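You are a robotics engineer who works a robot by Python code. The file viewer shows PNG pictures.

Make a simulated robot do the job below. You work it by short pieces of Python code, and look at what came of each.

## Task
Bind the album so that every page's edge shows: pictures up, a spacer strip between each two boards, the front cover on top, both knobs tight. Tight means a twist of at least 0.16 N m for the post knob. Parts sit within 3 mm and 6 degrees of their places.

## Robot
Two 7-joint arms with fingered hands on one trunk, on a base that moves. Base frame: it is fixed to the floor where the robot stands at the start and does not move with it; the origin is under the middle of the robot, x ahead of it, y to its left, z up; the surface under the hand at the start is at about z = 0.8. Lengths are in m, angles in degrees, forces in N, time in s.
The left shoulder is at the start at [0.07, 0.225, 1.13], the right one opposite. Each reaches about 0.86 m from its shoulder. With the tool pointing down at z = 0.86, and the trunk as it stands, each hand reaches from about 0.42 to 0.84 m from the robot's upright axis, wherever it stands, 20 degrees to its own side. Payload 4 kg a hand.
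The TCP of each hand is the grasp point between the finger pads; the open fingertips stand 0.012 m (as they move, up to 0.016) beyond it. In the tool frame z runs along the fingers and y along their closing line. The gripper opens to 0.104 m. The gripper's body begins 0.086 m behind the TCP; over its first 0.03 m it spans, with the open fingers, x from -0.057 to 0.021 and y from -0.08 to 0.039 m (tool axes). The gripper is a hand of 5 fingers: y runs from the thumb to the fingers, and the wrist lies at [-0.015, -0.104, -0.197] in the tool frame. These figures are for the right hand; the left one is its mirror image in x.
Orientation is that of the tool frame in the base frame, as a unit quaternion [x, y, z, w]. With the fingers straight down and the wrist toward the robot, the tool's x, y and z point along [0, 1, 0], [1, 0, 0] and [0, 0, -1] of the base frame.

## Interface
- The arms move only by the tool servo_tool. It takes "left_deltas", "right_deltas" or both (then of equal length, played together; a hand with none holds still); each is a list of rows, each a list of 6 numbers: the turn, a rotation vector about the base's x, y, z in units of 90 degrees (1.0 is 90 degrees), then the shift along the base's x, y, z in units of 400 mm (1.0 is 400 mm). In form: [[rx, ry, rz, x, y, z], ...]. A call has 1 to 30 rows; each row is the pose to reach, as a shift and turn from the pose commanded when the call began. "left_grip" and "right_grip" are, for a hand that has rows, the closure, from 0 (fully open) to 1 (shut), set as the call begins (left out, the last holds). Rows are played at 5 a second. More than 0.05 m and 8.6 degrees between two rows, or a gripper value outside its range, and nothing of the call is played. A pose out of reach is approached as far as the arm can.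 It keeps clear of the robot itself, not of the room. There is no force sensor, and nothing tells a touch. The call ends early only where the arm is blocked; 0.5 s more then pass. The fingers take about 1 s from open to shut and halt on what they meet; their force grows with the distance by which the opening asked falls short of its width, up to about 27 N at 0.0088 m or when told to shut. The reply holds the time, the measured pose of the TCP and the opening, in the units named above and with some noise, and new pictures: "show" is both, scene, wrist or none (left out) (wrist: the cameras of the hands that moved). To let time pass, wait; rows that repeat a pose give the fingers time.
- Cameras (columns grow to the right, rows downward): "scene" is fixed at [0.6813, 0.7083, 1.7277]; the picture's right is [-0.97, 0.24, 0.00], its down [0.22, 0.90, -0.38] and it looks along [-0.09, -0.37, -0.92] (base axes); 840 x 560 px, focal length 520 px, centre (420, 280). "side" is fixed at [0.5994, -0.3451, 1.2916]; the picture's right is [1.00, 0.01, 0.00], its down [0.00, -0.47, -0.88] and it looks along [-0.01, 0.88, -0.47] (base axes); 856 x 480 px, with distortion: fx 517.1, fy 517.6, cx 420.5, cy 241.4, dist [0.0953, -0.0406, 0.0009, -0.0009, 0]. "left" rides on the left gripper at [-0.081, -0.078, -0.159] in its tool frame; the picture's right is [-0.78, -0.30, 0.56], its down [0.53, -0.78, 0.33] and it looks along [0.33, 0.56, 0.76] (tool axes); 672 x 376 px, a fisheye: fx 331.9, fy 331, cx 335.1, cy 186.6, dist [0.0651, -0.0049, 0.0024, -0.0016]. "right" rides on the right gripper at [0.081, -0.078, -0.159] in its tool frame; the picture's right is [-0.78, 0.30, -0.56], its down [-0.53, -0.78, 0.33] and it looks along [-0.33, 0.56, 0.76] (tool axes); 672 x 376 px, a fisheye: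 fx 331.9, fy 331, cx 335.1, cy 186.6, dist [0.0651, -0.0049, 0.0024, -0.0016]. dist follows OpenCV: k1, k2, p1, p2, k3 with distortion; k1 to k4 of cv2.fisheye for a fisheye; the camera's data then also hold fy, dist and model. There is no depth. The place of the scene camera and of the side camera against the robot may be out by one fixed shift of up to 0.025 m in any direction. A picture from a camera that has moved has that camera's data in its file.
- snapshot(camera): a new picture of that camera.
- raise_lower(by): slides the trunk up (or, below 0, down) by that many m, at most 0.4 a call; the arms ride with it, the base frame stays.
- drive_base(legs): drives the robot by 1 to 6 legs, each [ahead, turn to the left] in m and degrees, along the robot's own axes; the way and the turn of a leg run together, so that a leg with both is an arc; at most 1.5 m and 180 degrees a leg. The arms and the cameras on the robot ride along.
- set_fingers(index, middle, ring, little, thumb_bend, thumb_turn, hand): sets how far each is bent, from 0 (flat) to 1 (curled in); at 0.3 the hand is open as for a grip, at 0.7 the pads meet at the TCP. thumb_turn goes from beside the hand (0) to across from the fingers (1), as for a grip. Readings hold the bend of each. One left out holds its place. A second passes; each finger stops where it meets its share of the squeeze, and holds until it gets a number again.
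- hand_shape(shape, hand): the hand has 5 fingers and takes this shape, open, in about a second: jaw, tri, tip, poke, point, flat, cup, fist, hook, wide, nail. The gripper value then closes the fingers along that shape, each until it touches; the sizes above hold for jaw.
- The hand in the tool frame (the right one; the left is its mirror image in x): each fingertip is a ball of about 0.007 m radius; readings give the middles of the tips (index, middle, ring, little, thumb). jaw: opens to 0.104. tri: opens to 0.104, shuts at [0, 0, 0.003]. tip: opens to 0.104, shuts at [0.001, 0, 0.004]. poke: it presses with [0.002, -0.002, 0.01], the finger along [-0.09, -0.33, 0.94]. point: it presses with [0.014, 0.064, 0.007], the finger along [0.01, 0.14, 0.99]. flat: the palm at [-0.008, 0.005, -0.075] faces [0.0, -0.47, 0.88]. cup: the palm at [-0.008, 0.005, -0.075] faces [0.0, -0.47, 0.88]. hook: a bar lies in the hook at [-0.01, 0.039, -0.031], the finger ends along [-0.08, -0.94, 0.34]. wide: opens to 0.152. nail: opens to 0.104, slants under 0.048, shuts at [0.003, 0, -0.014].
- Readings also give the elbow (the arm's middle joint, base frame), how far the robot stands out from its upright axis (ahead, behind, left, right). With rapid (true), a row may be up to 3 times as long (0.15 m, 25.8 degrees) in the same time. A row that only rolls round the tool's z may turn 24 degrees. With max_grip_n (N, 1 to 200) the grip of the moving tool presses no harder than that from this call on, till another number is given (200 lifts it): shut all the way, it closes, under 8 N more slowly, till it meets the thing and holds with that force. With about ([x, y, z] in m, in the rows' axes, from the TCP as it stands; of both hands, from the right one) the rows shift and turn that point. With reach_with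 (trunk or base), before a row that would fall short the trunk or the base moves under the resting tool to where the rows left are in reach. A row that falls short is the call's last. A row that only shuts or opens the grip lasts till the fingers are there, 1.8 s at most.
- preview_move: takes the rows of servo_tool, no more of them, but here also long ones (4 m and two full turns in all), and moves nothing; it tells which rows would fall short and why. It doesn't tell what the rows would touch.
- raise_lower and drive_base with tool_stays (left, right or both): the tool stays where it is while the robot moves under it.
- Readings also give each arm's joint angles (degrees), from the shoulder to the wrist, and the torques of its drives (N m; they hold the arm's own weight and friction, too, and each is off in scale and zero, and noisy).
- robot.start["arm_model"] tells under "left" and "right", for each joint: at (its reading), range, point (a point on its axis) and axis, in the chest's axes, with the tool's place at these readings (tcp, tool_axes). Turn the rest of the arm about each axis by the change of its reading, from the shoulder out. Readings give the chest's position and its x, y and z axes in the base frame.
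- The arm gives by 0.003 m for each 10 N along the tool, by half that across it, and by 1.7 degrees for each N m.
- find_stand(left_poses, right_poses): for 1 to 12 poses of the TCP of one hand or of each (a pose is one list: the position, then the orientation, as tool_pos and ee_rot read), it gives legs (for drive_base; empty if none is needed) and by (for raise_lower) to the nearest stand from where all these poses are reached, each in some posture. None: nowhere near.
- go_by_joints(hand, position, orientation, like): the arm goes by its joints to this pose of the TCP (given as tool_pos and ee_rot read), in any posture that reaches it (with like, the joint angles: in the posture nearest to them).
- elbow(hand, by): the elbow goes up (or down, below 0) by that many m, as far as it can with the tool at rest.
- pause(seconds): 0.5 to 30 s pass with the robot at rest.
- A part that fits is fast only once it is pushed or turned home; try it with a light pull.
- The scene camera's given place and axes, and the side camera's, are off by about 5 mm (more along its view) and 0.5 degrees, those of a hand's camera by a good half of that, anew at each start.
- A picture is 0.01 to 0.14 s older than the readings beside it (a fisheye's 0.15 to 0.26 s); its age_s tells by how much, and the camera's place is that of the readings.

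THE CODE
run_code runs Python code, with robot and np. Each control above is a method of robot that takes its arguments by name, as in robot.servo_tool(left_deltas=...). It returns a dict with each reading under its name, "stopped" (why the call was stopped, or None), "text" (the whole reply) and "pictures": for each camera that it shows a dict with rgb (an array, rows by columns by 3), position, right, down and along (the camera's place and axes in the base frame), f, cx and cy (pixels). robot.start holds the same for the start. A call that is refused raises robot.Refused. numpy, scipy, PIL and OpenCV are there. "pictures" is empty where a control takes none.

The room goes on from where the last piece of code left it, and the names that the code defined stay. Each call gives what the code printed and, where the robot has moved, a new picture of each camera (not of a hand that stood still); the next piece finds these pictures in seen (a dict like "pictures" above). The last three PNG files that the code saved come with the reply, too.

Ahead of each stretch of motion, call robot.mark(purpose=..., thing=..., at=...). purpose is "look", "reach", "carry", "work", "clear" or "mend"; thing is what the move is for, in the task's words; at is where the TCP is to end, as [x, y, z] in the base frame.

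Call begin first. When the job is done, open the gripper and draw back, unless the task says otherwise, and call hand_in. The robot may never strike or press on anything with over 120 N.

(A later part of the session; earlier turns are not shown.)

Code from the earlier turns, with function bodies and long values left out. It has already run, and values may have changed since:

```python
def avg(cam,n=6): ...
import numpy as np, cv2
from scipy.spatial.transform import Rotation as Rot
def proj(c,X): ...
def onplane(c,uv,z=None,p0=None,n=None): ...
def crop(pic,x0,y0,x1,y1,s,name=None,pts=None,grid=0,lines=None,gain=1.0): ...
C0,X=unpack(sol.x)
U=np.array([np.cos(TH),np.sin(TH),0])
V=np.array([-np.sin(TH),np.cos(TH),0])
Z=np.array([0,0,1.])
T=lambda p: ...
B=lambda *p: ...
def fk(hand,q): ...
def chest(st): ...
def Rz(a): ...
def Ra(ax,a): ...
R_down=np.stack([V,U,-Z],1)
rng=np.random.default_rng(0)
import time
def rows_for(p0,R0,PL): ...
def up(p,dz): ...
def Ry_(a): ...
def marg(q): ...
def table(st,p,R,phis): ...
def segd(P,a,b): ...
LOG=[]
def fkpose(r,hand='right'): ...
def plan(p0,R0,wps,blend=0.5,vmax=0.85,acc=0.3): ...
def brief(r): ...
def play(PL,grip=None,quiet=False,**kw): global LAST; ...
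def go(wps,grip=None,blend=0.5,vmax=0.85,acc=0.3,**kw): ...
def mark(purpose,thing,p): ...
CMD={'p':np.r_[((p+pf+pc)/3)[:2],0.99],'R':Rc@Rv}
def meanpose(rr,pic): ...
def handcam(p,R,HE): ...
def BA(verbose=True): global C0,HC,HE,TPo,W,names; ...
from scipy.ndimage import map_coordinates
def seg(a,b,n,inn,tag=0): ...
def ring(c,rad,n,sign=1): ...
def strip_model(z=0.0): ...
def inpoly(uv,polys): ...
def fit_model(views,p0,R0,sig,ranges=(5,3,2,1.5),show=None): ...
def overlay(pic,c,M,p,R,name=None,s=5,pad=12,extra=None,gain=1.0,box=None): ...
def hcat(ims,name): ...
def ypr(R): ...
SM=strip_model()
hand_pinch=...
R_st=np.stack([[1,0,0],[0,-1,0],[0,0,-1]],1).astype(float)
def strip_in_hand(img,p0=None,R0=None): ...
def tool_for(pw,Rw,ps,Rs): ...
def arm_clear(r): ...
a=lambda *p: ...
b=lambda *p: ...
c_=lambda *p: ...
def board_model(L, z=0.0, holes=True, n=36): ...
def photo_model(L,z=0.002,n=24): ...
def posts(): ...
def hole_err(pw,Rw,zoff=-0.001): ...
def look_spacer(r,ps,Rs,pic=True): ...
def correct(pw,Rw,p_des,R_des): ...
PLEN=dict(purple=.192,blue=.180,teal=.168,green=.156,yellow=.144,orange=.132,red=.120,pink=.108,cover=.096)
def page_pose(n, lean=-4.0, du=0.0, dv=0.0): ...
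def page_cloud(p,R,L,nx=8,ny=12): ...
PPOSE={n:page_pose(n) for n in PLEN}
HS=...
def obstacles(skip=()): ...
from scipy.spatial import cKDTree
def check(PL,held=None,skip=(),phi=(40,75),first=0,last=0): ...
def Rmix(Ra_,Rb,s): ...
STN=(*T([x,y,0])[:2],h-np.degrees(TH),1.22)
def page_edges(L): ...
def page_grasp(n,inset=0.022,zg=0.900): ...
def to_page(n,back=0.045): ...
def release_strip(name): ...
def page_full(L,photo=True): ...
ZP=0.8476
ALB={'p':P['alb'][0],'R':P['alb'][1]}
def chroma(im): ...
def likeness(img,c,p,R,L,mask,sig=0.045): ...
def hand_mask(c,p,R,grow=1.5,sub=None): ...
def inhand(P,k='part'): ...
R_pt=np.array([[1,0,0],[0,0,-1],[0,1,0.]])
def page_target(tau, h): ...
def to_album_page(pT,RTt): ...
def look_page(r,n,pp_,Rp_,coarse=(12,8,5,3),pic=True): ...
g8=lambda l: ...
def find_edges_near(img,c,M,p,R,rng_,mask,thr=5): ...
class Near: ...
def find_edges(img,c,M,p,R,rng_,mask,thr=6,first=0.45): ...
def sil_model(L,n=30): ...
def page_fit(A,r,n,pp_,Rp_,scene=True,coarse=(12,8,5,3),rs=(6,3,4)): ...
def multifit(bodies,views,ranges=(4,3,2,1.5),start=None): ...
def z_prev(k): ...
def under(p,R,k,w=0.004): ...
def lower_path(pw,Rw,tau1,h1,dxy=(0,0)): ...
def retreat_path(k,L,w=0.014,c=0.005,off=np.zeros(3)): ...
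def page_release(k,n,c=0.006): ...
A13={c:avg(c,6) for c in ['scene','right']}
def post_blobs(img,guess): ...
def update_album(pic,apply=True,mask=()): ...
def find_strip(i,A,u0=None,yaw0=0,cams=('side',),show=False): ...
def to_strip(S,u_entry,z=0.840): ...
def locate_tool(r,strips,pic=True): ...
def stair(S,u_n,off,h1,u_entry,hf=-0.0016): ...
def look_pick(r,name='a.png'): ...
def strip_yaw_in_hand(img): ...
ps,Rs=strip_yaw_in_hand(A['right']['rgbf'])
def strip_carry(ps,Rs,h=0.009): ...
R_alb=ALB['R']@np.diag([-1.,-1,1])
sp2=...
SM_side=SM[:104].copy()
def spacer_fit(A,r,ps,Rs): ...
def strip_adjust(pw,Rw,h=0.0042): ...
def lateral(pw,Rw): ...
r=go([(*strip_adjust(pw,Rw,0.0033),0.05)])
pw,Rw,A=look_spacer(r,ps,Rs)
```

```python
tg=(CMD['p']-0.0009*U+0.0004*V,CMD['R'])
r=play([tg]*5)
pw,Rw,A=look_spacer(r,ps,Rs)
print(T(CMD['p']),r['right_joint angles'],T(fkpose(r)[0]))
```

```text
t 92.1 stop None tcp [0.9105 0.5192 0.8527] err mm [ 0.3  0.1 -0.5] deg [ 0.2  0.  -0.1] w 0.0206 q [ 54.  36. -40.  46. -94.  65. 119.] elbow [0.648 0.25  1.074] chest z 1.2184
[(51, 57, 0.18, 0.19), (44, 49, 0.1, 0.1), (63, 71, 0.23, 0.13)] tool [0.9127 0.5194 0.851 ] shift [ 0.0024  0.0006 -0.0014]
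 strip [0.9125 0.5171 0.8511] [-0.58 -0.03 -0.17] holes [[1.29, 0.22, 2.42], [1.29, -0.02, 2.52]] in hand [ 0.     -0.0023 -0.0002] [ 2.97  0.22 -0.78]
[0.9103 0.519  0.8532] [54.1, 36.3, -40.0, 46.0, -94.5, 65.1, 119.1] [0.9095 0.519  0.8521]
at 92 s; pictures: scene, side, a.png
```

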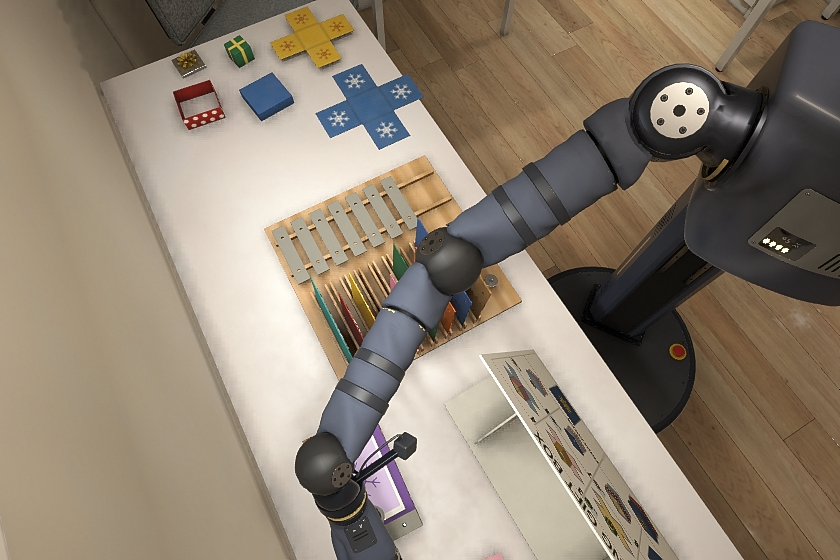

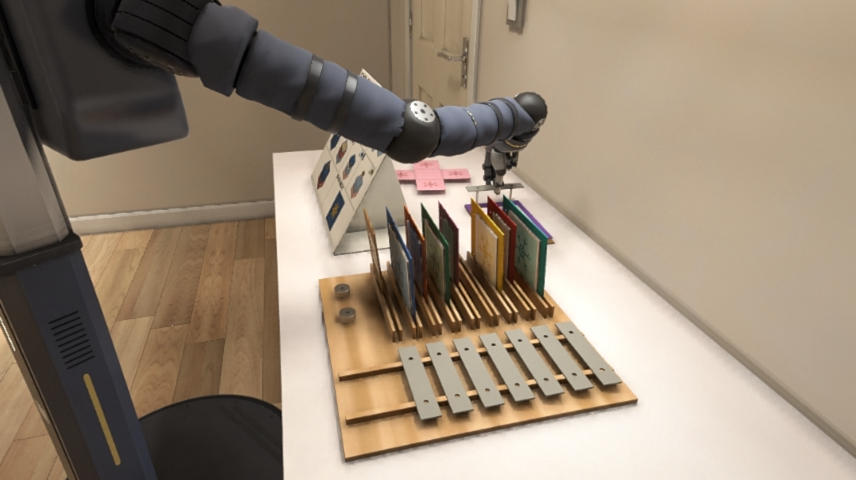

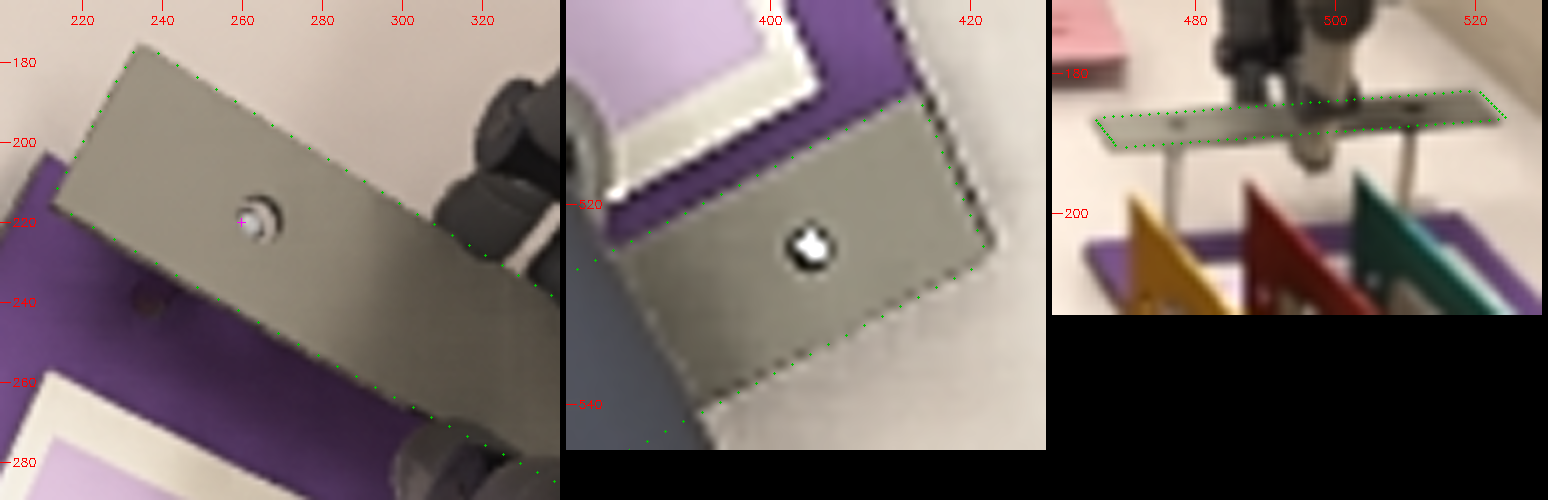

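```python
def fit_top(pic,n,k):
    L=PLEN[n]; z=z_prev(k+1); p0=np.r_[ALB['p'][:2],z]
    P,info=multifit({'pg':(p0,ALB['R'],[.001,.001,1e-5,.001,.001,1])},[(Near(pic['rgbf']),C0['scene'],np.r_[board_model(L,holes=False),photo_model(L)] if n!='cover' else board_model(L,holes=False),'pg',[],0.3)],ranges=(2,1.5,1.2))
    print('top page',ALB['R'].T@(P['pg'][0]-p0)*1000,ypr(P['pg'][1]@ALB['R'].T),info); return (n,*P['pg'])
TOP=fit_top(A13['scene'],'purple',1)
strip_mask=[[(206,218),(233,170),(420,270),(390,335)]]
def spacer_fit(A,r,ps,Rs):
    tp=meanpose(r,A['right']); p0,R0=tp[0]+tp[1]@ps,tp[1]@Rs
    uv=proj(C0['scene'],[tp[0]])[0]
    m_sc=[uv+np.array([(-80,-60),(-8,-60),(8,-12),(20,8),(30,40),(-80,40)])]
    uv=proj(C0['side'],[tp[0]])[0]
    m_sd=[uv+np.array([(-12,-30),(9,-30),(9,12),(-12,12)])]
    bod={'tool':(*tp,[.002]*3+[.12]*3),'part':(p0,R0,[.003,.003,.002,2,1.0,3]),'top':(TOP[1],TOP[2],[1e-4,1e-4,.0007,.05,.05,.05])}
    L=PLEN[TOP[0]]; MT=np.r_[photo_model(L,n=40),board_model(L,holes=False,n=40)]
    views=[(A['right']['rgbf'],'tool',SM,'part',hand_pinch,0.4),(A['scene']['rgbf'],C0['scene'],SM[:84],'part',m_sc,0.25),(Near(A['side']['rgbf']),C0['side'],SM_side,'part',m_sd,0.4),
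           (Near(A['right']['rgbf']),'tool',MT,'top',hand_pinch+strip_mask,0.4)]
    P,info=multifit(bod,views); info.append(round(float(P['top'][0][2]-TOP[1][2]),4))
    return P,info,tp
def look_spacer(r,ps,Rs,pic=True):
    A={c:avg(c,6) for c in ['scene','side','right']}
    P,info,tp=spacer_fit(A,r,ps,Rs); pw,Rw=P['part']
    ps2,Rs2=inhand(P)
    print(info,'tool-cmd',np.round(T(P['tool'][0]-CMD['p'])*1000,1))
    print(' strip',ypr(Rw@R_alb.T),'holes',hole_err(pw,Rw).tolist(),'in hand',ps2,np.round(np.degrees(Rot.from_matrix(Rs2@R_st.T).as_rotvec()),2))
    if pic:
        hc=handcam(*P['tool'],HE)
        hcat([overlay(A['right'],hc,SM[104:116],pw,Rw,s=9,box=(225,195,290,250),extra=proj(hc,np.array(posts()))),crop(A['scene'],390,510,420,540,12),crop(A['side'],460,170,530,215,7)],'a.png')
    return pw,Rw,A
pw,Rw,A=look_spacer(r,ps,Rs)
```

```text
top page [ 0.1949 -0.3504  0.0001] [-0.    0.    0.31] [(233, 233, 0.15, 0.27)]
[(49, 57, 0.18, 0.11), (29, 29, 0.06, 0.08), (71, 72, 0.09, 0.04), (66, 66, 0.09, 0.21), -0.0006] tool-cmd [ 0.4  0.2 -1.5]
 strip [ 0.24 -0.03 -0.26] holes [[-0.72, 0.21, 2.73], [-0.72, -0.15, 2.76]] in hand [ 0.0001 -0.0021  0.0003] [ 2.16  0.26 -0.8 ]
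at 92 s; pictures: a.png
```

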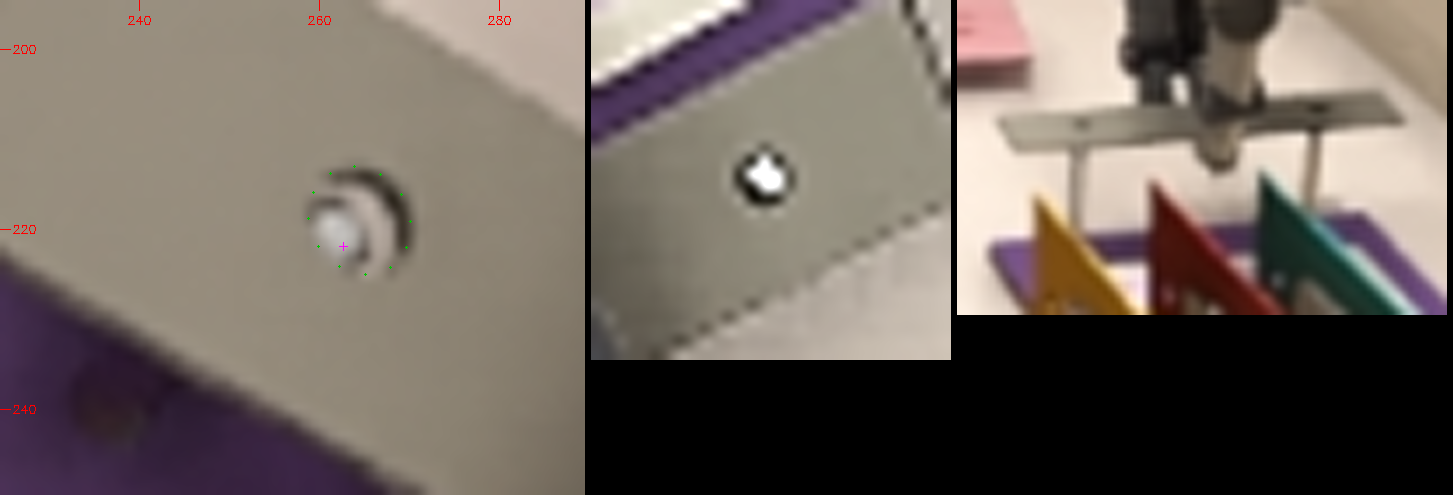

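```python
def post_in_hole(img,uvh):
    g=img.mean(-1); best=None; t=np.linspace(0,2*np.pi,16,endpoint=False); e=np.c_[np.cos(t),np.sin(t)]
    for dx in np.arange(-4.5,3.01,0.15):
        for dy in np.arange(-3.5,4.51,0.15):
            c=uvh+[dx,dy]; pin=np.r_[c+1.0*e[::2],c+1.9*e]; po=c+3.7*e
            ki=np.linalg.norm(pin-uvh,axis=1)<4.9; ko=np.linalg.norm(po-uvh,axis=1)<4.9
            if ki.sum()<12 or ko.sum()<5: continue
            s=map_coordinates(g,[pin[ki,1],pin[ki,0]],order=1).mean()-map_coordinates(g,[po[ko,1],po[ko,0]],order=1).mean()
            if best is None or s>best[0]: best=(s,c)
    return best
def look_spacer(r,ps,Rs,pic=True,direct=True):
    A={c:avg(c,6) for c in ['scene','side','right']}
    P,info,tp=spacer_fit(A,r,ps,Rs); pw,Rw=P['part']; ps2,Rs2=inhand(P); hc=handcam(*P['tool'],HE); ex=[proj(hc,posts()[0])[0]]
    print(info,'tool-cmd',np.round(T(P['tool'][0]-CMD['p'])*1000,1))
    print(' strip',ypr(Rw@R_alb.T),'holes',hole_err(pw,Rw).tolist(),'in hand',ps2,np.round(np.degrees(Rot.from_matrix(Rs2@R_st.T).as_rotvec()),2))
    if direct and -1<hole_err(pw,Rw)[0,2]<5:
        s,c=post_in_hole(A['right']['rgbf'],proj(hc,pw+Rw@np.array([.04,0,0]))[0]); d=ALB['R'].T@(onplane(hc,[c],z=ZP)[0]-posts()[0]); ex=[c]
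        print(' direct: score',round(s),'post seen off by',np.round(d[:2]*1000,2),'-> hole0',np.round(hole_err(pw,Rw)[0,:2]-d[:2]*1000,2))
    if pic: hcat([overlay(A['right'],hc,SM[104:116],pw,Rw,s=9,box=(240,195,290,245),extra=ex),crop(A['scene'],390,510,420,540,12),crop(A['side'],460,170,530,215,7)],'a.png')
    return pw,Rw,A
pw,Rw,A=look_spacer(r,ps,Rs,False)
r=go([(CMD['p']-0.008*Z,CMD['R'],0.04)])
pw,Rw,A=look_spacer(r,ps,Rs)
```

```text
[(49, 57, 0.18, 0.1), (29, 29, 0.06, 0.08), (71, 72, 0.09, 0.04), (64, 67, 0.09, 0.22), -0.0006] tool-cmd [ 0.4  0.3 -1.6]
 strip [ 0.24 -0.03 -0.25] holes [[-0.72, 0.21, 2.73], [-0.72, -0.14, 2.75]] in hand [ 0.0001 -0.0021  0.0002] [ 2.15  0.26 -0.81]
 direct: score 51 post seen off by [-0.94  0.21] -> hole0 [ 0.22 -0.  ]
t 93.6 stop None tcp [0.9094 0.5189 0.8441] err mm [-0.9 -0.2 -1.1] deg [ 0.2  0.  -0.1] w 0.0206 q [ 54.  36. -40.  45. -94.  64. 118.] elbow [0.645 0.253 1.072] chest z 1.2184
[(48, 56, 0.18, 0.3), (29, 29, 0.02, 0.08), (71, 72, 0.14, 0.04), (62, 62, 0.11, 0.4), -0.0006] tool-cmd [-0.   0.2 -1. ]
 strip [ 0.36  0.14 -0.07] holes [[-0.93, 0.77, -6.11], [-0.93, 0.66, -6.34]] in hand [-0.0002 -0.0014  0.0018] [ 2.06  0.53 -0.98]
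at 94 s; pictures: scene, right, side, a.png
```

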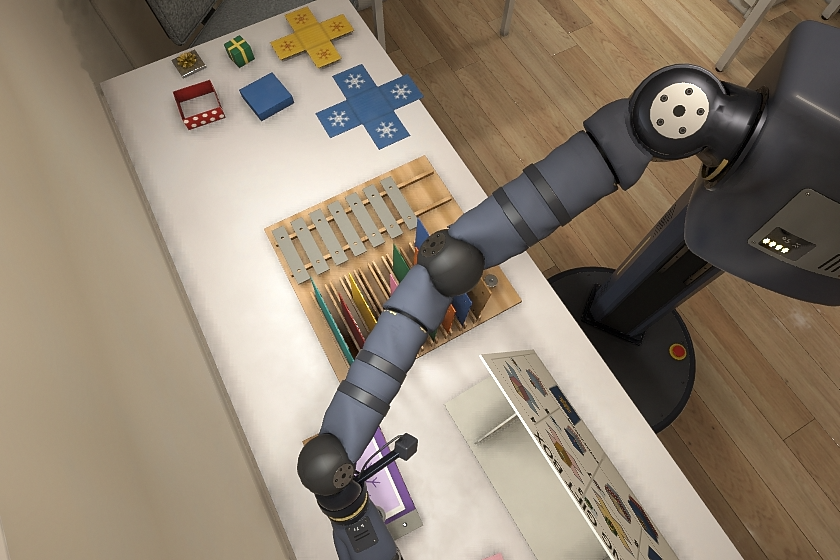

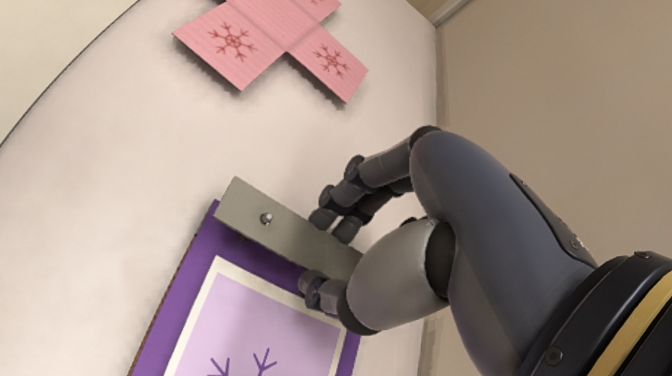

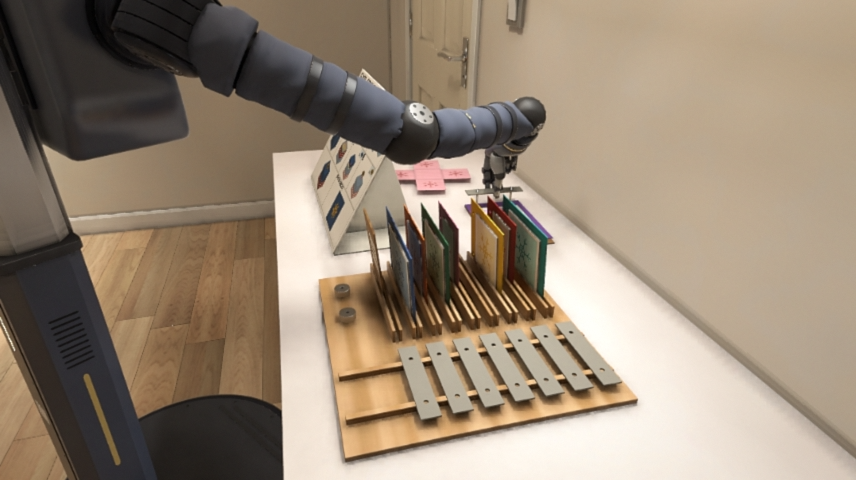

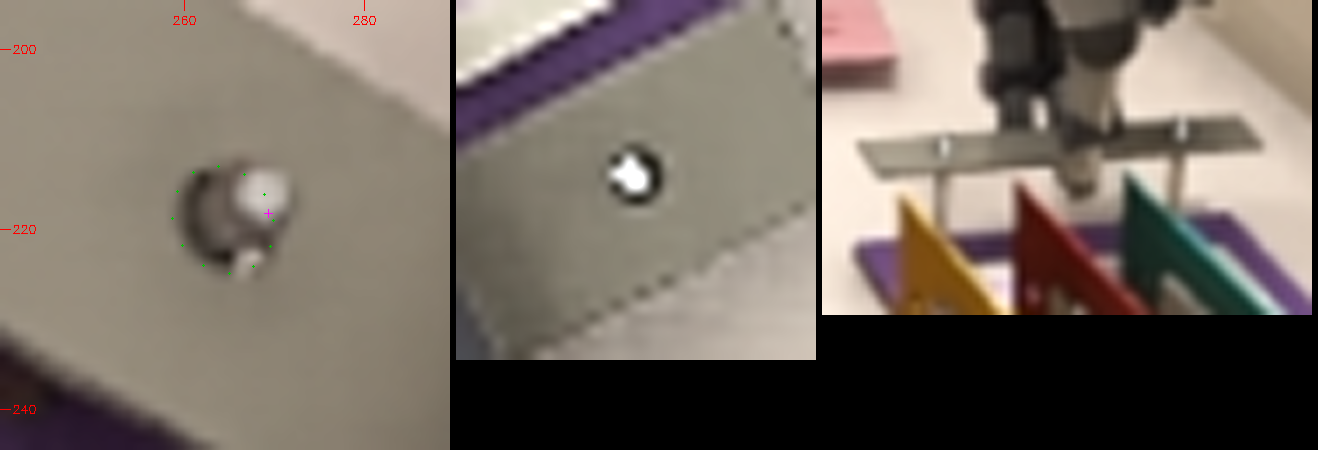

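```python
def strip_down(pw,k):
    dz=(z_prev(k)+0.0155)-pw[2]
    if dz<-0.001: return go([(CMD['p']+dz*Z,CMD['R'],0.2)])
k=2
r=strip_down(pw,k)
r=release_strip('second spacer strip')
n='blue'
def page_cycle_preview(n):
    g,Rg=page_grasp(n); wp=to_page(n)[1:]+[(g,Rg)]; upv=PPOSE[n][1][:,0]; wp.append((g+0.15*upv+0.008*U,Rg))
    ppn=np.array([-0.029,-0.004,PLEN[n]-0.036]); Rpn=Rot.from_rotvec(np.radians([2,-0.6,-1.4])).as_matrix()@R_pt
    pT,RTt=tool_for(*page_target(8,0.03),ppn,Rpn); save=dict(CMD); CMD['p'],CMD['R']=wp[-1]; wp+=to_album_page(pT,RTt); CMD.update(save)
    wp.append(tool_for(*page_target(14,-0.025),ppn,Rpn))
    print(robot.preview_move(right_deltas=[[float(x) for x in row] for row in rows_for(CMD['p'],CMD['R'],[w[:2] for w in wp])])['text'].split('\n')[0])
page_cycle_preview(n)
```

```text
t 94.7 stop None tcp [0.9089 0.5199 0.8241] err mm [-1.4  0.9 -1.1] deg [ 0.2  0.  -0.1] w 0.0213 q [ 53.  34. -40.  42. -94.  63. 115.] elbow [0.646 0.261 1.062] chest z 1.2184
t 97.0 stop None tcp [0.9094 0.5198 0.8851] err mm [-0.9  0.8  0.1] deg [0.2 0.  0. ] w 0.0326 q [ 56.  39. -41.  51. -95.  67. 124.] elbow [0.653 0.239 1.082] chest z 1.2184
right hand would fall short: row 8, 9, 10 (row 8: joint 2, 7 at its end (1 is at the shoulder); short by 0.145 m and 32.0 degrees; another posture of the arm reaches the last pose; with reach_with the robot looks for a place from which the rows are in reach)
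at 97 s; pictures: scene, right, side
```

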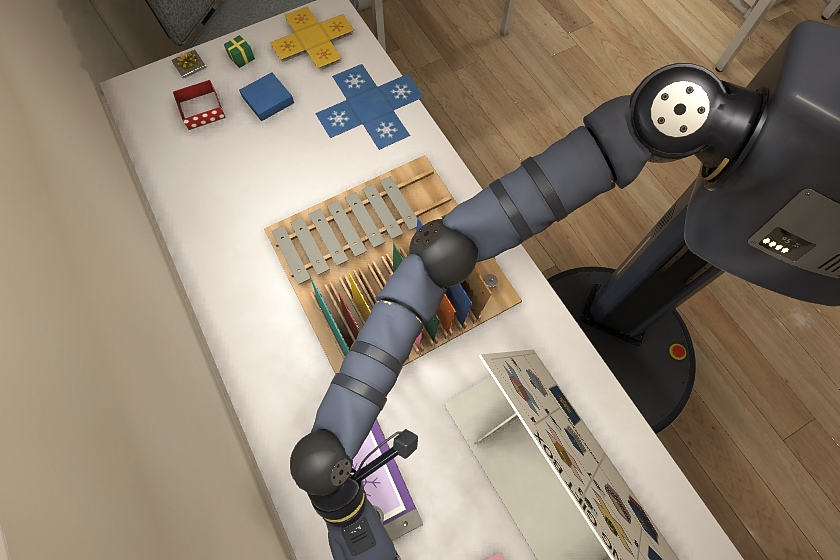

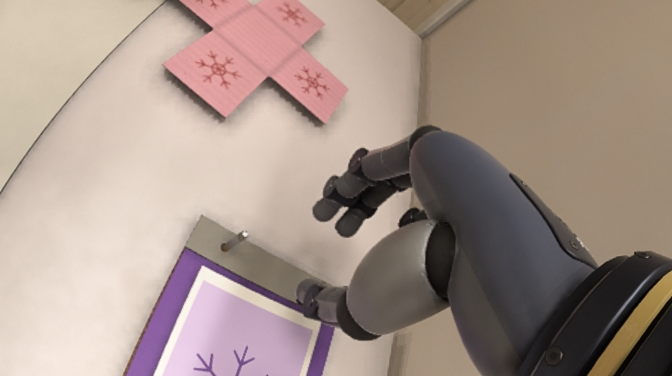

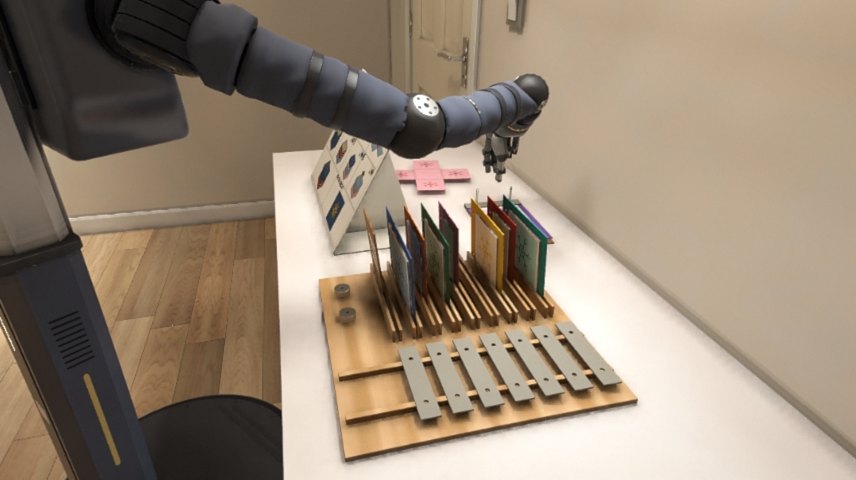

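```python
def jpath(q0,q1,n=25):
    cp,cR=chest(STN); out=[]
    for s in np.linspace(0,1,n):
        x,Rx,pts,_=fk('right',np.array(q0)+(np.array(q1)-q0)*s); out.append((cR@x+cp,cR@Rx,T(pts@cR.T+cp)))
    return out
def jcheck(q0,q1):
    J=jpath(q0,q1); O_=obstacles(); K=cKDTree(np.concatenate(list(O_.values()))); a,b=J[0][0],J[-1][0]
    dev=max(segd(np.array([p]),a,b) for p,R,_ in J); cl=9; wall=9; ln=sum(np.linalg.norm(J[i+1][0]-J[i][0]) for i in range(len(J)-1))
    for p,R,pts in J:
        S_=np.r_[np.c_[T(p+HS[:,:3]@R.T),HS[:,3]],np.c_[np.linspace(pts[3],pts[5],8),np.full(8,.05)]]
        cl=min(cl,(K.query(S_[:,:3])[0]-S_[:,3]).min(),(S_[:,2]-S_[:,3]-0.8).min()); wall=min(wall,(1.065-S_[:,0]-S_[:,3]).min())
    return round(dev,3),round(min(p[2] for p,R,_ in J)-min(a[2],b[2]),3),round(cl,3),round(wall,3),round(ln,2)
def flipq(q): return np.r_[q[:4],(q[4]+360)%360-180,-q[5],(q[6]+360)%360-180]
g,Rg=page_grasp(n); R0_=CMD['R']
out=[]
for P1,s in [((0.85,0.25,1.02),0.3),((0.8,0.15,1.04),0.5),((0.78,0.1,1.05),0.6),((0.74,0.05,1.05),0.7),((0.76,0.0,1.05),0.6)]:
  for yaw in (0,-25,-50):
    R1=Rz(yaw)@Rmix(R0_,Rg,s); t=table(STN,B(*P1),R1,np.array([65.]))
    qa=flipq(t[0][0])
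    for P2 in (g-0.08*V+0.09*Z,):
        q2=table(STN,P2,Rg,np.array([55.]))[0][0]; print(P1,s,yaw,np.round(qa),'->',np.round(q2),jcheck(qa,q2))
```

```text
(0.85, 0.25, 1.02) 0.3 0 [  5.  70.  12.  70. -58.  80. 133.] -> [-42.  21.  74.  81. 138. -89.  -5.] (np.float64(0.272), np.float64(-0.12), np.float64(0.015), np.float64(0.041), np.float64(0.94))
(0.85, 0.25, 1.02) 0.3 -25 [-25.  64.  40.  92. -73.  57. 160.] -> [-42.  21.  74.  81. 138. -89.  -5.] (np.float64(0.274), np.float64(-0.103), np.float64(0.035), np.float64(0.095), np.float64(0.88))
(0.85, 0.25, 1.02) 0.3 -50 [ -35.   58.   47.  111. -108.   46. -157.] -> [-42.  21.  74.  81. 138. -89.  -5.] (np.float64(0.303), np.float64(-0.144), np.float64(0.009), np.float64(0.129), np.float64(1.1))
(0.8, 0.15, 1.04) 0.5 0 [-29.  65.  48.  68. -45.  86. 140.] -> [-42.  21.  74.  81. 138. -89.  -5.] (np.float64(0.307), np.float64(-0.098), np.float64(0.041), np.float64(0.117), np.float64(0.9))
(0.8, 0.15, 1.04) 0.5 -25 [-46.  51.  63.  92. -54.  58. 158.] -> [-42.  21.  74.  81. 138. -89.  -5.] (np.float64(0.284), np.float64(-0.093), np.float64(0.048), np.float64(0.166), np.float64(0.83))
(0.8, 0.15, 1.04) 0.5 -50 [ -51.   40.   65.  113.  -87.   35. -167.] -> [-42.  21.  74.  81. 138. -89.  -5.] (np.float64(0.303), np.float64(-0.147), np.float64(0.012), np.float64(0.201), np.float64(1.01))
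(0.78, 0.1, 1.05) 0.6 0 [-37.  62.  57.  63. -40.  90. 145.] -> [-42.  21.  74.  81. 138. -89.  -5.] (np.float64(0.312), np.float64(-0.095), np.float64(0.046), np.float64(0.15), np.float64(0.9))
(0.78, 0.1, 1.05) 0.6 -25 [-50.  46.  68.  89. -46.  60. 158.] -> [-42.  21.  74.  81. 138. -89.  -5.] (np.float64(0.284), np.float64(-0.093), np.float64(0.048), np.float64(0.196), np.float64(0.81))
(0.78, 0.1, 1.05) 0.6 -50 [ -54.   33.   69.  111.  -73.   33. -174.] -> [-42.  21.  74.  81. 138. -89.  -5.] (np.float64(0.304), np.float64(-0.149), np.float64(0.011), np.float64(0.23), np.float64(0.96))
(0.74, 0.05, 1.05) 0.7 0 [-44.  55.  65.  61. -36.  93. 150.] -> [-42.  21.  74.  81. 138. -89.  -5.] (np.float64(0.306), np.float64(-0.095), np.float64(0.051), np.float64(0.198), np.float64(0.89))
(0.74, 0.05, 1.05) 0.7 -25 [-53.  38.  73.  87. -40.  64. 160.] -> [-42.  21.  74.  81. 138. -89.  -5.] (np.float64(0.277), np.float64(-0.096), np.float64(0.047), np.float64(0.242), np.float64(0.79))
(0.74, 0.05, 1.05) 0.7 -50 [-55.  24.  73. 109. -58.  34. 178.] -> [-42.  21.  74.  81. 138. -89.  -5.] (np.float64(0.247), np.float64(-0.115), np.float64(0.029), np.float64(0.276), np.float64(0.7))
(0.76, 0.0, 1.05) 0.6 0 [-33.  70.  56.  33. -41. 110. 134.] -> [-42.  21.  74.  81. 138. -89.  -5.] (np.float64(0.295), np.float64(-0.112), np.float64(0.045), np.float64(0.158), np.float64(0.94))
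(0.76, 0.0, 1.05) 0.6 -25 [-53.  49.  75.  68. -41.  77. 149.] -> [-42.  21.  74.  81. 138. -89.  -5.] (np.float64(0.268), np.float64(-0.094), np.float64(0.055), np.float64(0.22), np.float64(0.84))
(0.76, 0.0, 1.05) 0.6 -50 [-56.  33.  77.  95. -54.  46. 167.] -> [-42.  21.  74.  81. 138. -89.  -5.] (np.float64(0.237), np.float64(-0.103), np.float64(0.044), np.float64(0.253), np.float64(0.74))
at 97 s; pictures: none, as the robot has not moved
```

```python
O_=obstacles(); KALL=cKDTree(np.concatenate(list(O_.values())))
def jcheck(q0,q1,n=15):
    J=jpath(q0,q1,n); a,b=J[0][0],J[-1][0]
    dev=max(segd(np.array([p]),a,b) for p,R,_ in J); cl=9; wall=9; ln=sum(np.linalg.norm(J[i+1][0]-J[i][0]) for i in range(len(J)-1))
    for p,R,pts in J:
        S_=np.r_[np.c_[T(p+HS[:,:3]@R.T),HS[:,3]],np.c_[np.linspace(pts[3],pts[5],8),np.full(8,.05)]]
        cl=min(cl,(KALL.query(S_[:,:3])[0]-S_[:,3]).min(),(S_[:,2]-S_[:,3]-0.8).min()); wall=min(wall,(1.065-S_[:,0]-S_[:,3]).min())
    return np.array([dev,min(p[2] for p,R,_ in J)-min(a[2],b[2]),cl,wall,ln])
cands=[]; t0=time.time(); pre=g-0.045*V
ang=lambda A_,B_: np.degrees(Rot.from_matrix(A_@B_.T).magnitude())
while time.time()-t0<40:
    P1=B(rng.uniform(.72,.93),rng.uniform(-.05,.3),rng.uniform(.99,1.12)); R1=Rot.from_rotvec(rng.normal(0,.5,3)).as_matrix()@Rmix(R0_,Rg,rng.uniform(.2,.8))
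    t=table(STN,P1,R1,np.array([68.]))
    if t is None or abs(t[0][0][5])>45 or abs(t[0][0][5])<12: continue
    qa=flipq(t[0][0])
    if marg(qa)<8 or qa[6]<60 or qa[4]>0: continue
    P2=pre+B(rng.uniform(0,.06),rng.uniform(-.06,0),rng.uniform(.02,.08)); R2=Rmix(Rg,R_down,rng.uniform(0,.35))
    q2=table(STN,P2,R2,np.array([55.]))[0][0]
    if marg(q2)<10: continue
    c=jcheck(qa,q2)
    if c[0]<0.185 and c[1]>-0.04 and c[2]>0.04 and c[3]>0.06:
        cands.append((c[4]+max(np.linalg.norm(P1-CMD['p']),ang(R1,R0_)/172)+max(np.linalg.norm(P2-pre),ang(R2,Rg)/172),P1,R1,P2,R2,qa,q2,c))
cands.sort(key=lambda a:a[0]); print(len(cands))
for c in cands[:6]: print(round(c[0],2),T(c[1]),np.round(c[5]),T(c[3]),np.round(c[6]),c[7])
```

```text
0
at 97 s; pictures: none, as the robot has not moved
```

```python
cp_,cR_=chest(STN)
def fkw(q):
    x,Rx,pts,_=fk('right',q); return cR_@x+cp_,cR_@Rx
cands=[]; t0=time.time(); tried=0
while time.time()-t0<45:
    P1=B(rng.uniform(.74,.93),rng.uniform(-.08,.25),rng.uniform(.99,1.10)); R1=Rot.from_rotvec(rng.normal(0,.45,3)).as_matrix()@Rz(-45)@Rmix(R0_,Rg,rng.uniform(.1,.6))
    t=table(STN,P1,R1,np.array([70.]))
    if t is None or abs(t[0][0][5])>35 or abs(t[0][0][5])<15: continue
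    qa=flipq(t[0][0])
    if marg(qa)<8 or qa[6]<60 or qa[4]>0: continue
    for j in range(4):
        P2=P1+(pre+0.05*Z-P1)*rng.uniform(0.1,.7)+rng.normal(0,.02,3); R2=Rot.from_rotvec(rng.normal(0,.15,3)).as_matrix()@Rmix(R1,Rg,rng.uniform(0,.6))
        t2=table(STN,P2,R2,np.array([55.]))
        if t2 is None: continue
        q2=t2[0][0]
        if marg(q2)<10 or abs(q2[5])<30 or q2[4]<40: continue
        c=jcheck(qa,q2,9); tried+=1
        if c[0]<0.17 and c[1]>-0.035 and c[2]>0.04 and c[3]>0.06:
            cands.append((c[4]+max(np.linalg.norm(P1-CMD['p']),ang(R1,R0_)/172)+max(np.linalg.norm(P2-pre),ang(R2,Rg)/172),P1,R1,P2,R2,qa,q2,c))
cands.sort(key=lambda a:a[0]); print(tried,len(cands))
for c in cands[:8]: print(round(c[0],2),T(c[1]),np.round(c[5]),T(c[3]),np.round(c[6]),c[7])
```

```text
3070 803
0.94 [0.88   0.1976 1.0758] [-47.  57.  57. 105. -74.  24. 150.] [0.8129 0.1839 1.0318] [-38.  34.  56. 112.  93. -32.  16.] [0.0937 0.     0.0754 0.15   0.2981]
0.97 [0.9273 0.2158 1.0352] [-33.  60.  39.  94. -55.  22.  99.] [0.8671 0.2645 1.0449] [-23.  50.  42.  99. 104. -39.  -4.] [ 0.0857 -0.0053  0.0876  0.0761  0.2876]
0.98 [0.8187 0.2024 1.0864] [-54.  51.  64. 109. -49.  34. 114.] [0.7936 0.177  1.0527] [-41.  33.  60. 113. 106. -35.  -0.] [0.129  0.     0.0967 0.1766 0.342 ]
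0.99 [0.8595 0.2427 1.036 ] [-41.  55.  46. 102. -55.  25. 140.] [0.8216 0.1751 1.0532] [-37.  37.  58. 106. 111. -35.   1.] [0.1067 0.     0.0768 0.132  0.3108]
1.0 [0.8489 0.1616 1.0672] [-48.  44.  53. 104. -12.  20.  95.] [0.8049 0.1519 1.0338] [-40.  34.  61. 107. 108. -37.  -8.] [ 0.0951 -0.0126  0.0658  0.1638  0.2361]
1.01 [0.9204 0.2167 1.0139] [-29.  55.  32.  89. -14.  21.  92.] [0.8331 0.2077 1.0314] [-34.  38.  51. 105. 117. -32. -29.] [ 0.0777 -0.0127  0.0508  0.099   0.2281]
1.01 [0.7715 0.2021 1.0613] [-51.  34.  51. 114.  -5.  24.  98.] [0.6722 0.1356 1.017 ] [-46.   7.  69. 119. 115. -47.  15.] [ 0.1238 -0.03    0.0487  0.2418  0.3211]
1.01 [0.8512 0.2474 1.0842] [-45.  59.  55. 105. -60.  31. 146.] [0.7403 0.2045 1.0107] [-44.  23.  59. 129.  75. -37.  16.] [0.1021 0.     0.0559 0.1768 0.3318]
at 97 s; pictures: none, as the robot has not moved
```

```python
c=cands[2]; P1,R1=c[1],c[2]
wp=[(B(0.90,0.42,0.96),Rmix(R0_,R1,0.15)),(P1,R1)]; PL=plan(CMD['p'],CMD['R'],wp,blend=0.6); check(PL)
mark('reach','blue page',g)
r=play(PL)
qa=np.array(r['right_joint angles']); c2=[]; t0=time.time()
while time.time()-t0<15:
    P2=P1+(pre+0.05*Z-P1)*rng.uniform(0.1,.7)+rng.normal(0,.02,3); R2=Rot.from_rotvec(rng.normal(0,.15,3)).as_matrix()@Rmix(R1,Rg,rng.uniform(0,.7))
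    t2=table(STN,P2,R2,np.array([52.]))
    if t2 is None: continue
    q2=t2[0][0]
    if marg(q2)<12 or abs(q2[5])<36 or q2[4]<60: continue
    cc=jcheck(qa,q2,11)
    if cc[0]<0.16 and cc[1]>-0.03 and cc[2]>0.05 and cc[3]>0.08: c2.append((cc[4]+max(np.linalg.norm(P2-pre),ang(R2,Rg)/172),P2,R2,q2,cc))
c2.sort(key=lambda a:a[0])
for c in c2[:5]: print(round(c[0],2),T(c[1]),np.round(c[3]),c[4])
```

```text
13 rows, joint margin 35 {}
t 100.7 stop None tcp [0.819  0.2025 1.0859] err mm [ 0.3  0.1 -0.5] deg [-0.1  0.1 -0.1] w 0.0326 q [ 61. 120. -89. 108.  43.  32.  39.] elbow [ 0.42 -0.05  1.29] chest z 1.2202
at 101 s; pictures: scene, right, side
```

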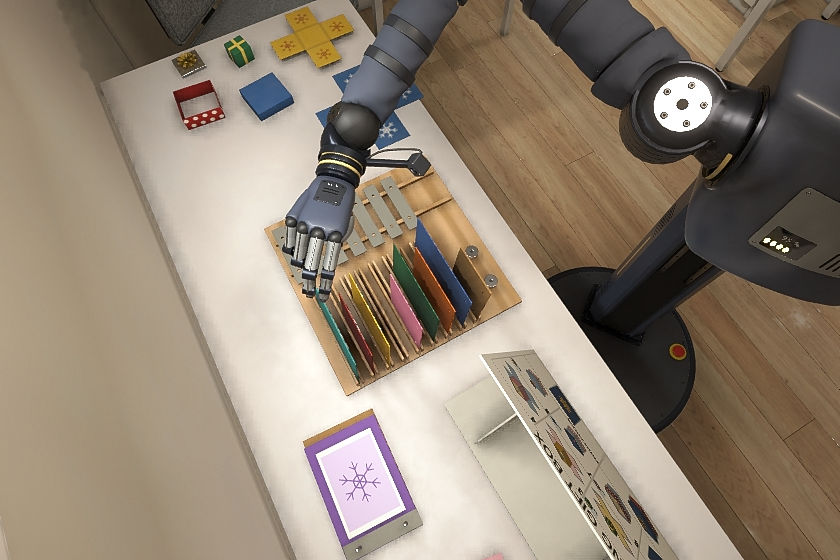

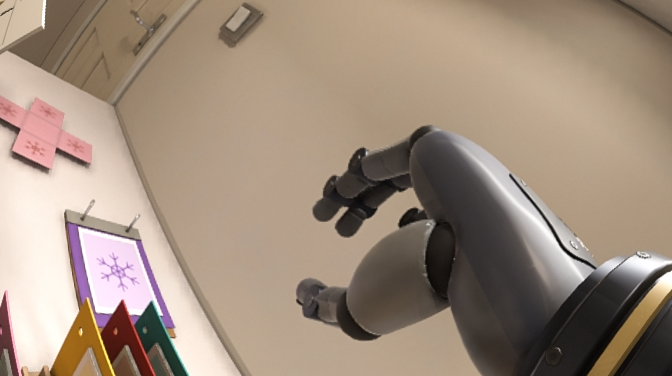

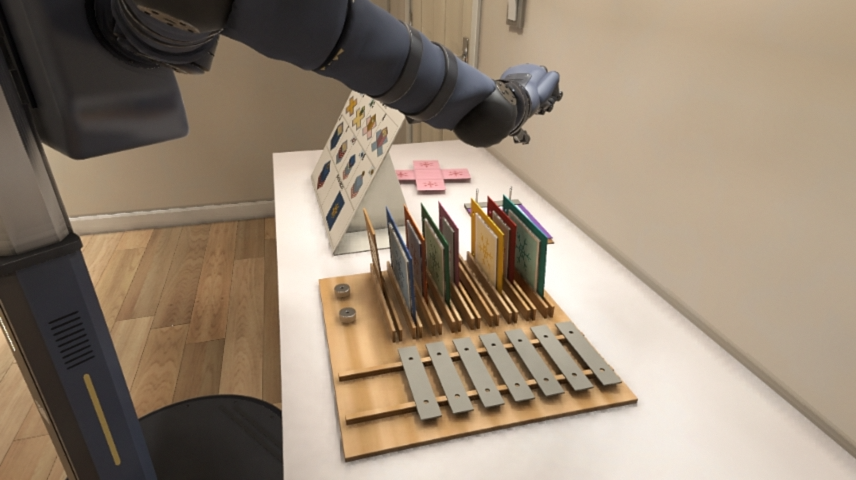

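```python
A14={c:avg(c,6) for c in ['scene']}; update_album(A14['scene'])
def pv_(wp): 
    t=robot.preview_move(right_deltas=[[float(x) for x in row] for row in rows_for(CMD['p'],CMD['R'],[w[:2] for w in wp])])['text'].split('\n')[0]
    return t[:150]
upv=PPOSE[n][1][:,0]
ppn=np.array([-0.029,-0.004,PLEN[n]-0.036]); Rpn=Rot.from_rotvec(np.radians([2,-0.6,-1.4])).as_matrix()@R_pt
pT,RTt=tool_for(*page_target(8,0.03),ppn,Rpn); fin=tool_for(*page_target(14,-0.025),ppn,Rpn)
head=[(B(0.70,0.06,1.03),Rmix(CMD['R'],Rg,0.6)),(up(g-0.08*V,0.05),Rg),(pre,Rg),(g,Rg),(g+0.15*upv+0.008*U,Rg)]
print(pv_(head))
for u1,v1,s,yw,pt in [(0.78,0.17,0.5,0,0),(0.78,0.17,0.8,0,0),(0.80,0.17,0.3,0,0),(0.80,0.17,0.5,-25,0),(0.82,0.15,0.3,-25,0),(0.82,0.2,0.6,-25,0),(0.78,0.17,0.5,-40,0),(0.78,0.2,0.5,0,15),(0.8,0.2,0.5,-15,15)]:
    tail=[(B(u1,v1,1.075),Rz(yw)@Ra(U,-pt)@Rmix(Rg,RTt,s)),(B(0.925,T(pT)[1]-0.04,0.995),Rmix(Rg,RTt,0.95)),(pT,RTt),fin]
    print(u1,v1,s,yw,pt,pv_(head+tail))
```

```text
blobs [0.911  0.5178 0.8476] -3.37 gap 0.0802 | with edge [0.9109 0.5176 0.8028] -3.44 [(46, 46, 0.06, 0.16)]
every row is in reach
0.78 0.17 0.5 0 0 right hand would fall short: row 7, 8, 9 (row 7: joint 2, 7 at its end (1 is at the shoulder); short by 0.146 m and 30.0 degrees; another posture of t
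0.78 0.17 0.8 0 0 right hand would fall short: row 6, 7, 8, 9 (row 6: joint 2, 7 at its end (1 is at the shoulder); short by 0.014 m and 6.0 degrees; another posture of
0.8 0.17 0.3 0 0 right hand would fall short: row 7, 8, 9 (row 7: joint 2, 7 at its end (1 is at the shoulder); short by 0.107 m and 33.0 degrees; another posture of t
0.8 0.17 0.5 -25 0 right hand would fall short: row 7, 8, 9 (row 7: joint 2, 7 at its end (1 is at the shoulder); short by 0.135 m and 35.0 degrees; another posture of t
0.82 0.15 0.3 -25 0 right hand would fall short: row 7, 8, 9 (row 7: joint 7 at its end (1 is at the shoulder); short by 0.107 m and 35.0 degrees; another posture of the 
0.82 0.2 0.6 -25 0 right hand would fall short: row 7, 8, 9 (row 7: joint 2, 7 at its end (1 is at the shoulder); short by 0.145 m and 39.0 degrees; another posture of t
0.78 0.17 0.5 -40 0 every row is in reach
0.78 0.2 0.5 0 15 right hand would fall short: row 7, 8, 9 (row 7: joint 2, 7 at its end (1 is at the shoulder); short by 0.141 m and 30.0 degrees; another posture of t
0.8 0.2 0.5 -15 15 right hand would fall short: row 7, 8, 9 (row 7: joint 2, 7 at its end (1 is at the shoulder); short by 0.137 m and 33.0 degrees; another posture of t
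at 101 s; pictures: scene, side
```

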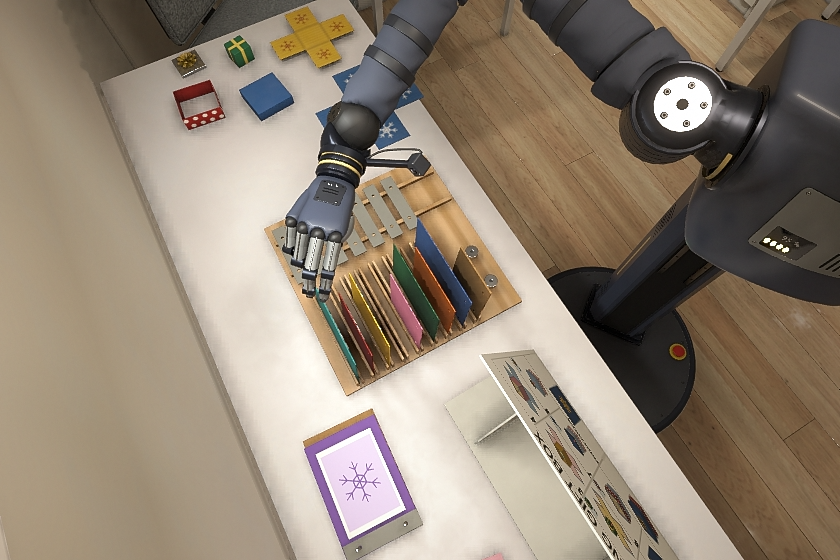

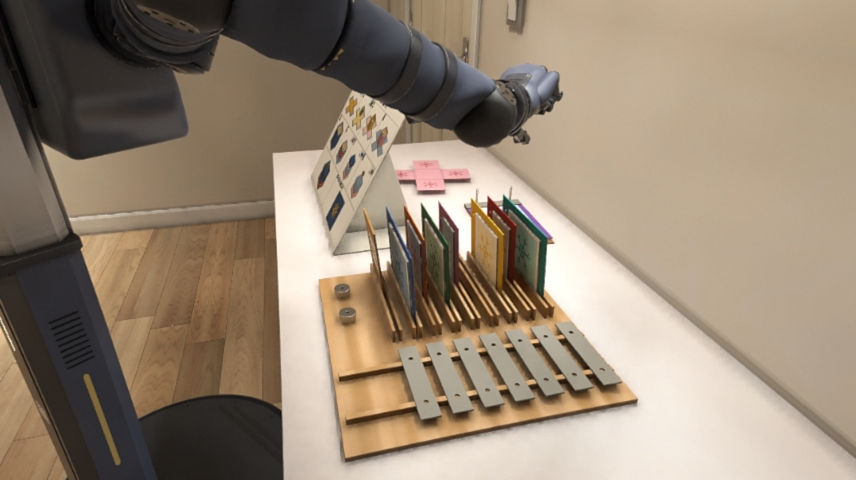

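```python
for P2,R2 in [(pre+B(0.0,-0.03,0.12),Rg),(pre+B(0.03,-0.03,0.13),Rmix(Rg,R_down,0.4)),(pre+B(0.08,0.0,0.13),Rmix(Rg,R_down,0.6)),(B(0.75,0.1,1.03),Rmix(Rg,R_down,0.5)),(B(0.72,0.0,1.03),Rmix(Rg,R_down,0.3))]:
    q2=table(STN,P2,R2,np.array([55.]))[0][0]; print(T(P2),np.round(q2),jcheck(qa,q2))
P2,R2=pre+B(0.03,-0.03,0.13),Rmix(Rg,R_down,0.4); q2=table(STN,P2,R2,np.array([55.]))[0][0]
for p,R,pts in jpath(qa,q2,9): print(T(p),pts[3],pts[5])
```

```text
[0.62   0.0503 1.02  ] [-44.  21.  76.  86. 139. -86.  -1.] [ 0.2342 -0.0268  0.0084  0.1144  0.7485]
[0.65   0.0503 1.03  ] [-51.  27.  85. 101. 115. -79.   2.] [ 0.2383 -0.0215  0.0549  0.1414  0.7208]
[0.7    0.0803 1.03  ] [-51.  35.  83. 111.  96. -75.  12.] [ 0.2423 -0.0065  0.0707  0.1587  0.664 ]
[0.75 0.1  1.03] [-46.  41.  75. 103. 100. -70.  12.] [ 0.2262 -0.0041  0.073   0.1353  0.6003]
[ 0.72 -0.    1.03] [-47.  41.  80.  76. 123. -82.  -5.] [ 0.1937 -0.0301  0.0509  0.0667  0.6591]
[0.8208 0.1983 1.0861] [ 0.4212 -0.0518  1.2917] [0.6837 0.033  1.1489]
[0.8718 0.2884 1.1023] [ 0.4925 -0.0298  1.2842] [0.7387 0.1225 1.1715]
[0.8892 0.3714 1.1005] [ 0.5444 -0.0058  1.2477] [0.7634 0.2019 1.1746]
[0.8866 0.421  1.0888] [0.5685 0.0129 1.1911] [0.771  0.2474 1.1699]
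[0.8761 0.4241 1.0705] [0.5606 0.022  1.127 ] [0.7731 0.2462 1.1588]
[0.8592 0.3779 1.0462] [0.5206 0.0209 1.0688] [0.768  0.1955 1.1381]
[0.825  0.2876 1.0207] [0.453  0.0125 1.0291] [0.7386 0.1025 1.1117]
[0.7579 0.1688 1.0082] [0.366  0.0028 1.0178] [ 0.6653 -0.0134  1.0991]
[0.6499 0.0503 1.0299] [0.2712 0.0001 1.04  ] [ 0.5436 -0.1195  1.1295]
at 101 s; pictures: none, as the robot has not moved
```

```python
c2=[]; t0=time.time()
while time.time()-t0<15:
    P2=B(rng.uniform(.65,.78),rng.uniform(-.02,.12),rng.uniform(1.0,1.05)); R2=Rot.from_rotvec(rng.normal(0,.12,3)).as_matrix()@Rmix(Rg,R_down,rng.uniform(0.1,.6))
    t2=table(STN,P2,R2,np.array([rng.uniform(50,62)]))
    if t2 is None: continue
    q2=t2[0][0]
    if marg(q2)<12 or abs(q2[5])<36 or q2[4]<60: continue
    cc=jcheck(qa,q2,13)
    if cc[0]<0.188 and cc[1]>-0.04 and cc[2]>0.05 and cc[3]>0.075: c2.append((cc[4]+max(np.linalg.norm(P2-pre),ang(R2,Rg)/172),P2,R2,q2,cc))
c2.sort(key=lambda a:a[0])
for c in c2[:3]: print(round(c[0],2),T(c[1]),np.round(c[3]),c[4])
if c2:
    _,P2,R2,q2,cc=c2[0]
    mark('mend','blue page',P2)
    r=robot.go_by_joints(hand='right',position=[float(x) for x in P2],orientation=[float(x) for x in Rot.from_matrix(R2).as_quat()],like=[float(x) for x in q2])
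    CMD['p'],CMD['R']=P2,R2; LAST=r; brief(r)
```

```text
0.79 [0.7724 0.0654 1.0324] [-48.  49.  71.  81. 123. -73. -14.] [ 0.1876 -0.026   0.0572  0.0801  0.5633]
0.82 [0.7694 0.0537 1.0233] [-50.  50.  74.  84. 111. -75.   2.] [ 0.186  -0.0215  0.051   0.0816  0.5703]
0.91 [0.7303 0.0266 1.0206] [-48.  48.  80.  84. 105. -87.  -5.] [ 0.1862 -0.0155  0.0549  0.078   0.6088]
t 105.6 stop None tcp [0.7716 0.0657 1.0328] err mm [-0.8  0.3  0.4] deg [ 0.   0.2 -0.2] w 0.0326 q [-44.  49.  72.  80. 120. -75. -12.] elbow [ 0.39  -0.026  1.066] chest z 1.2181
at 106 s; pictures: scene, right, side
```

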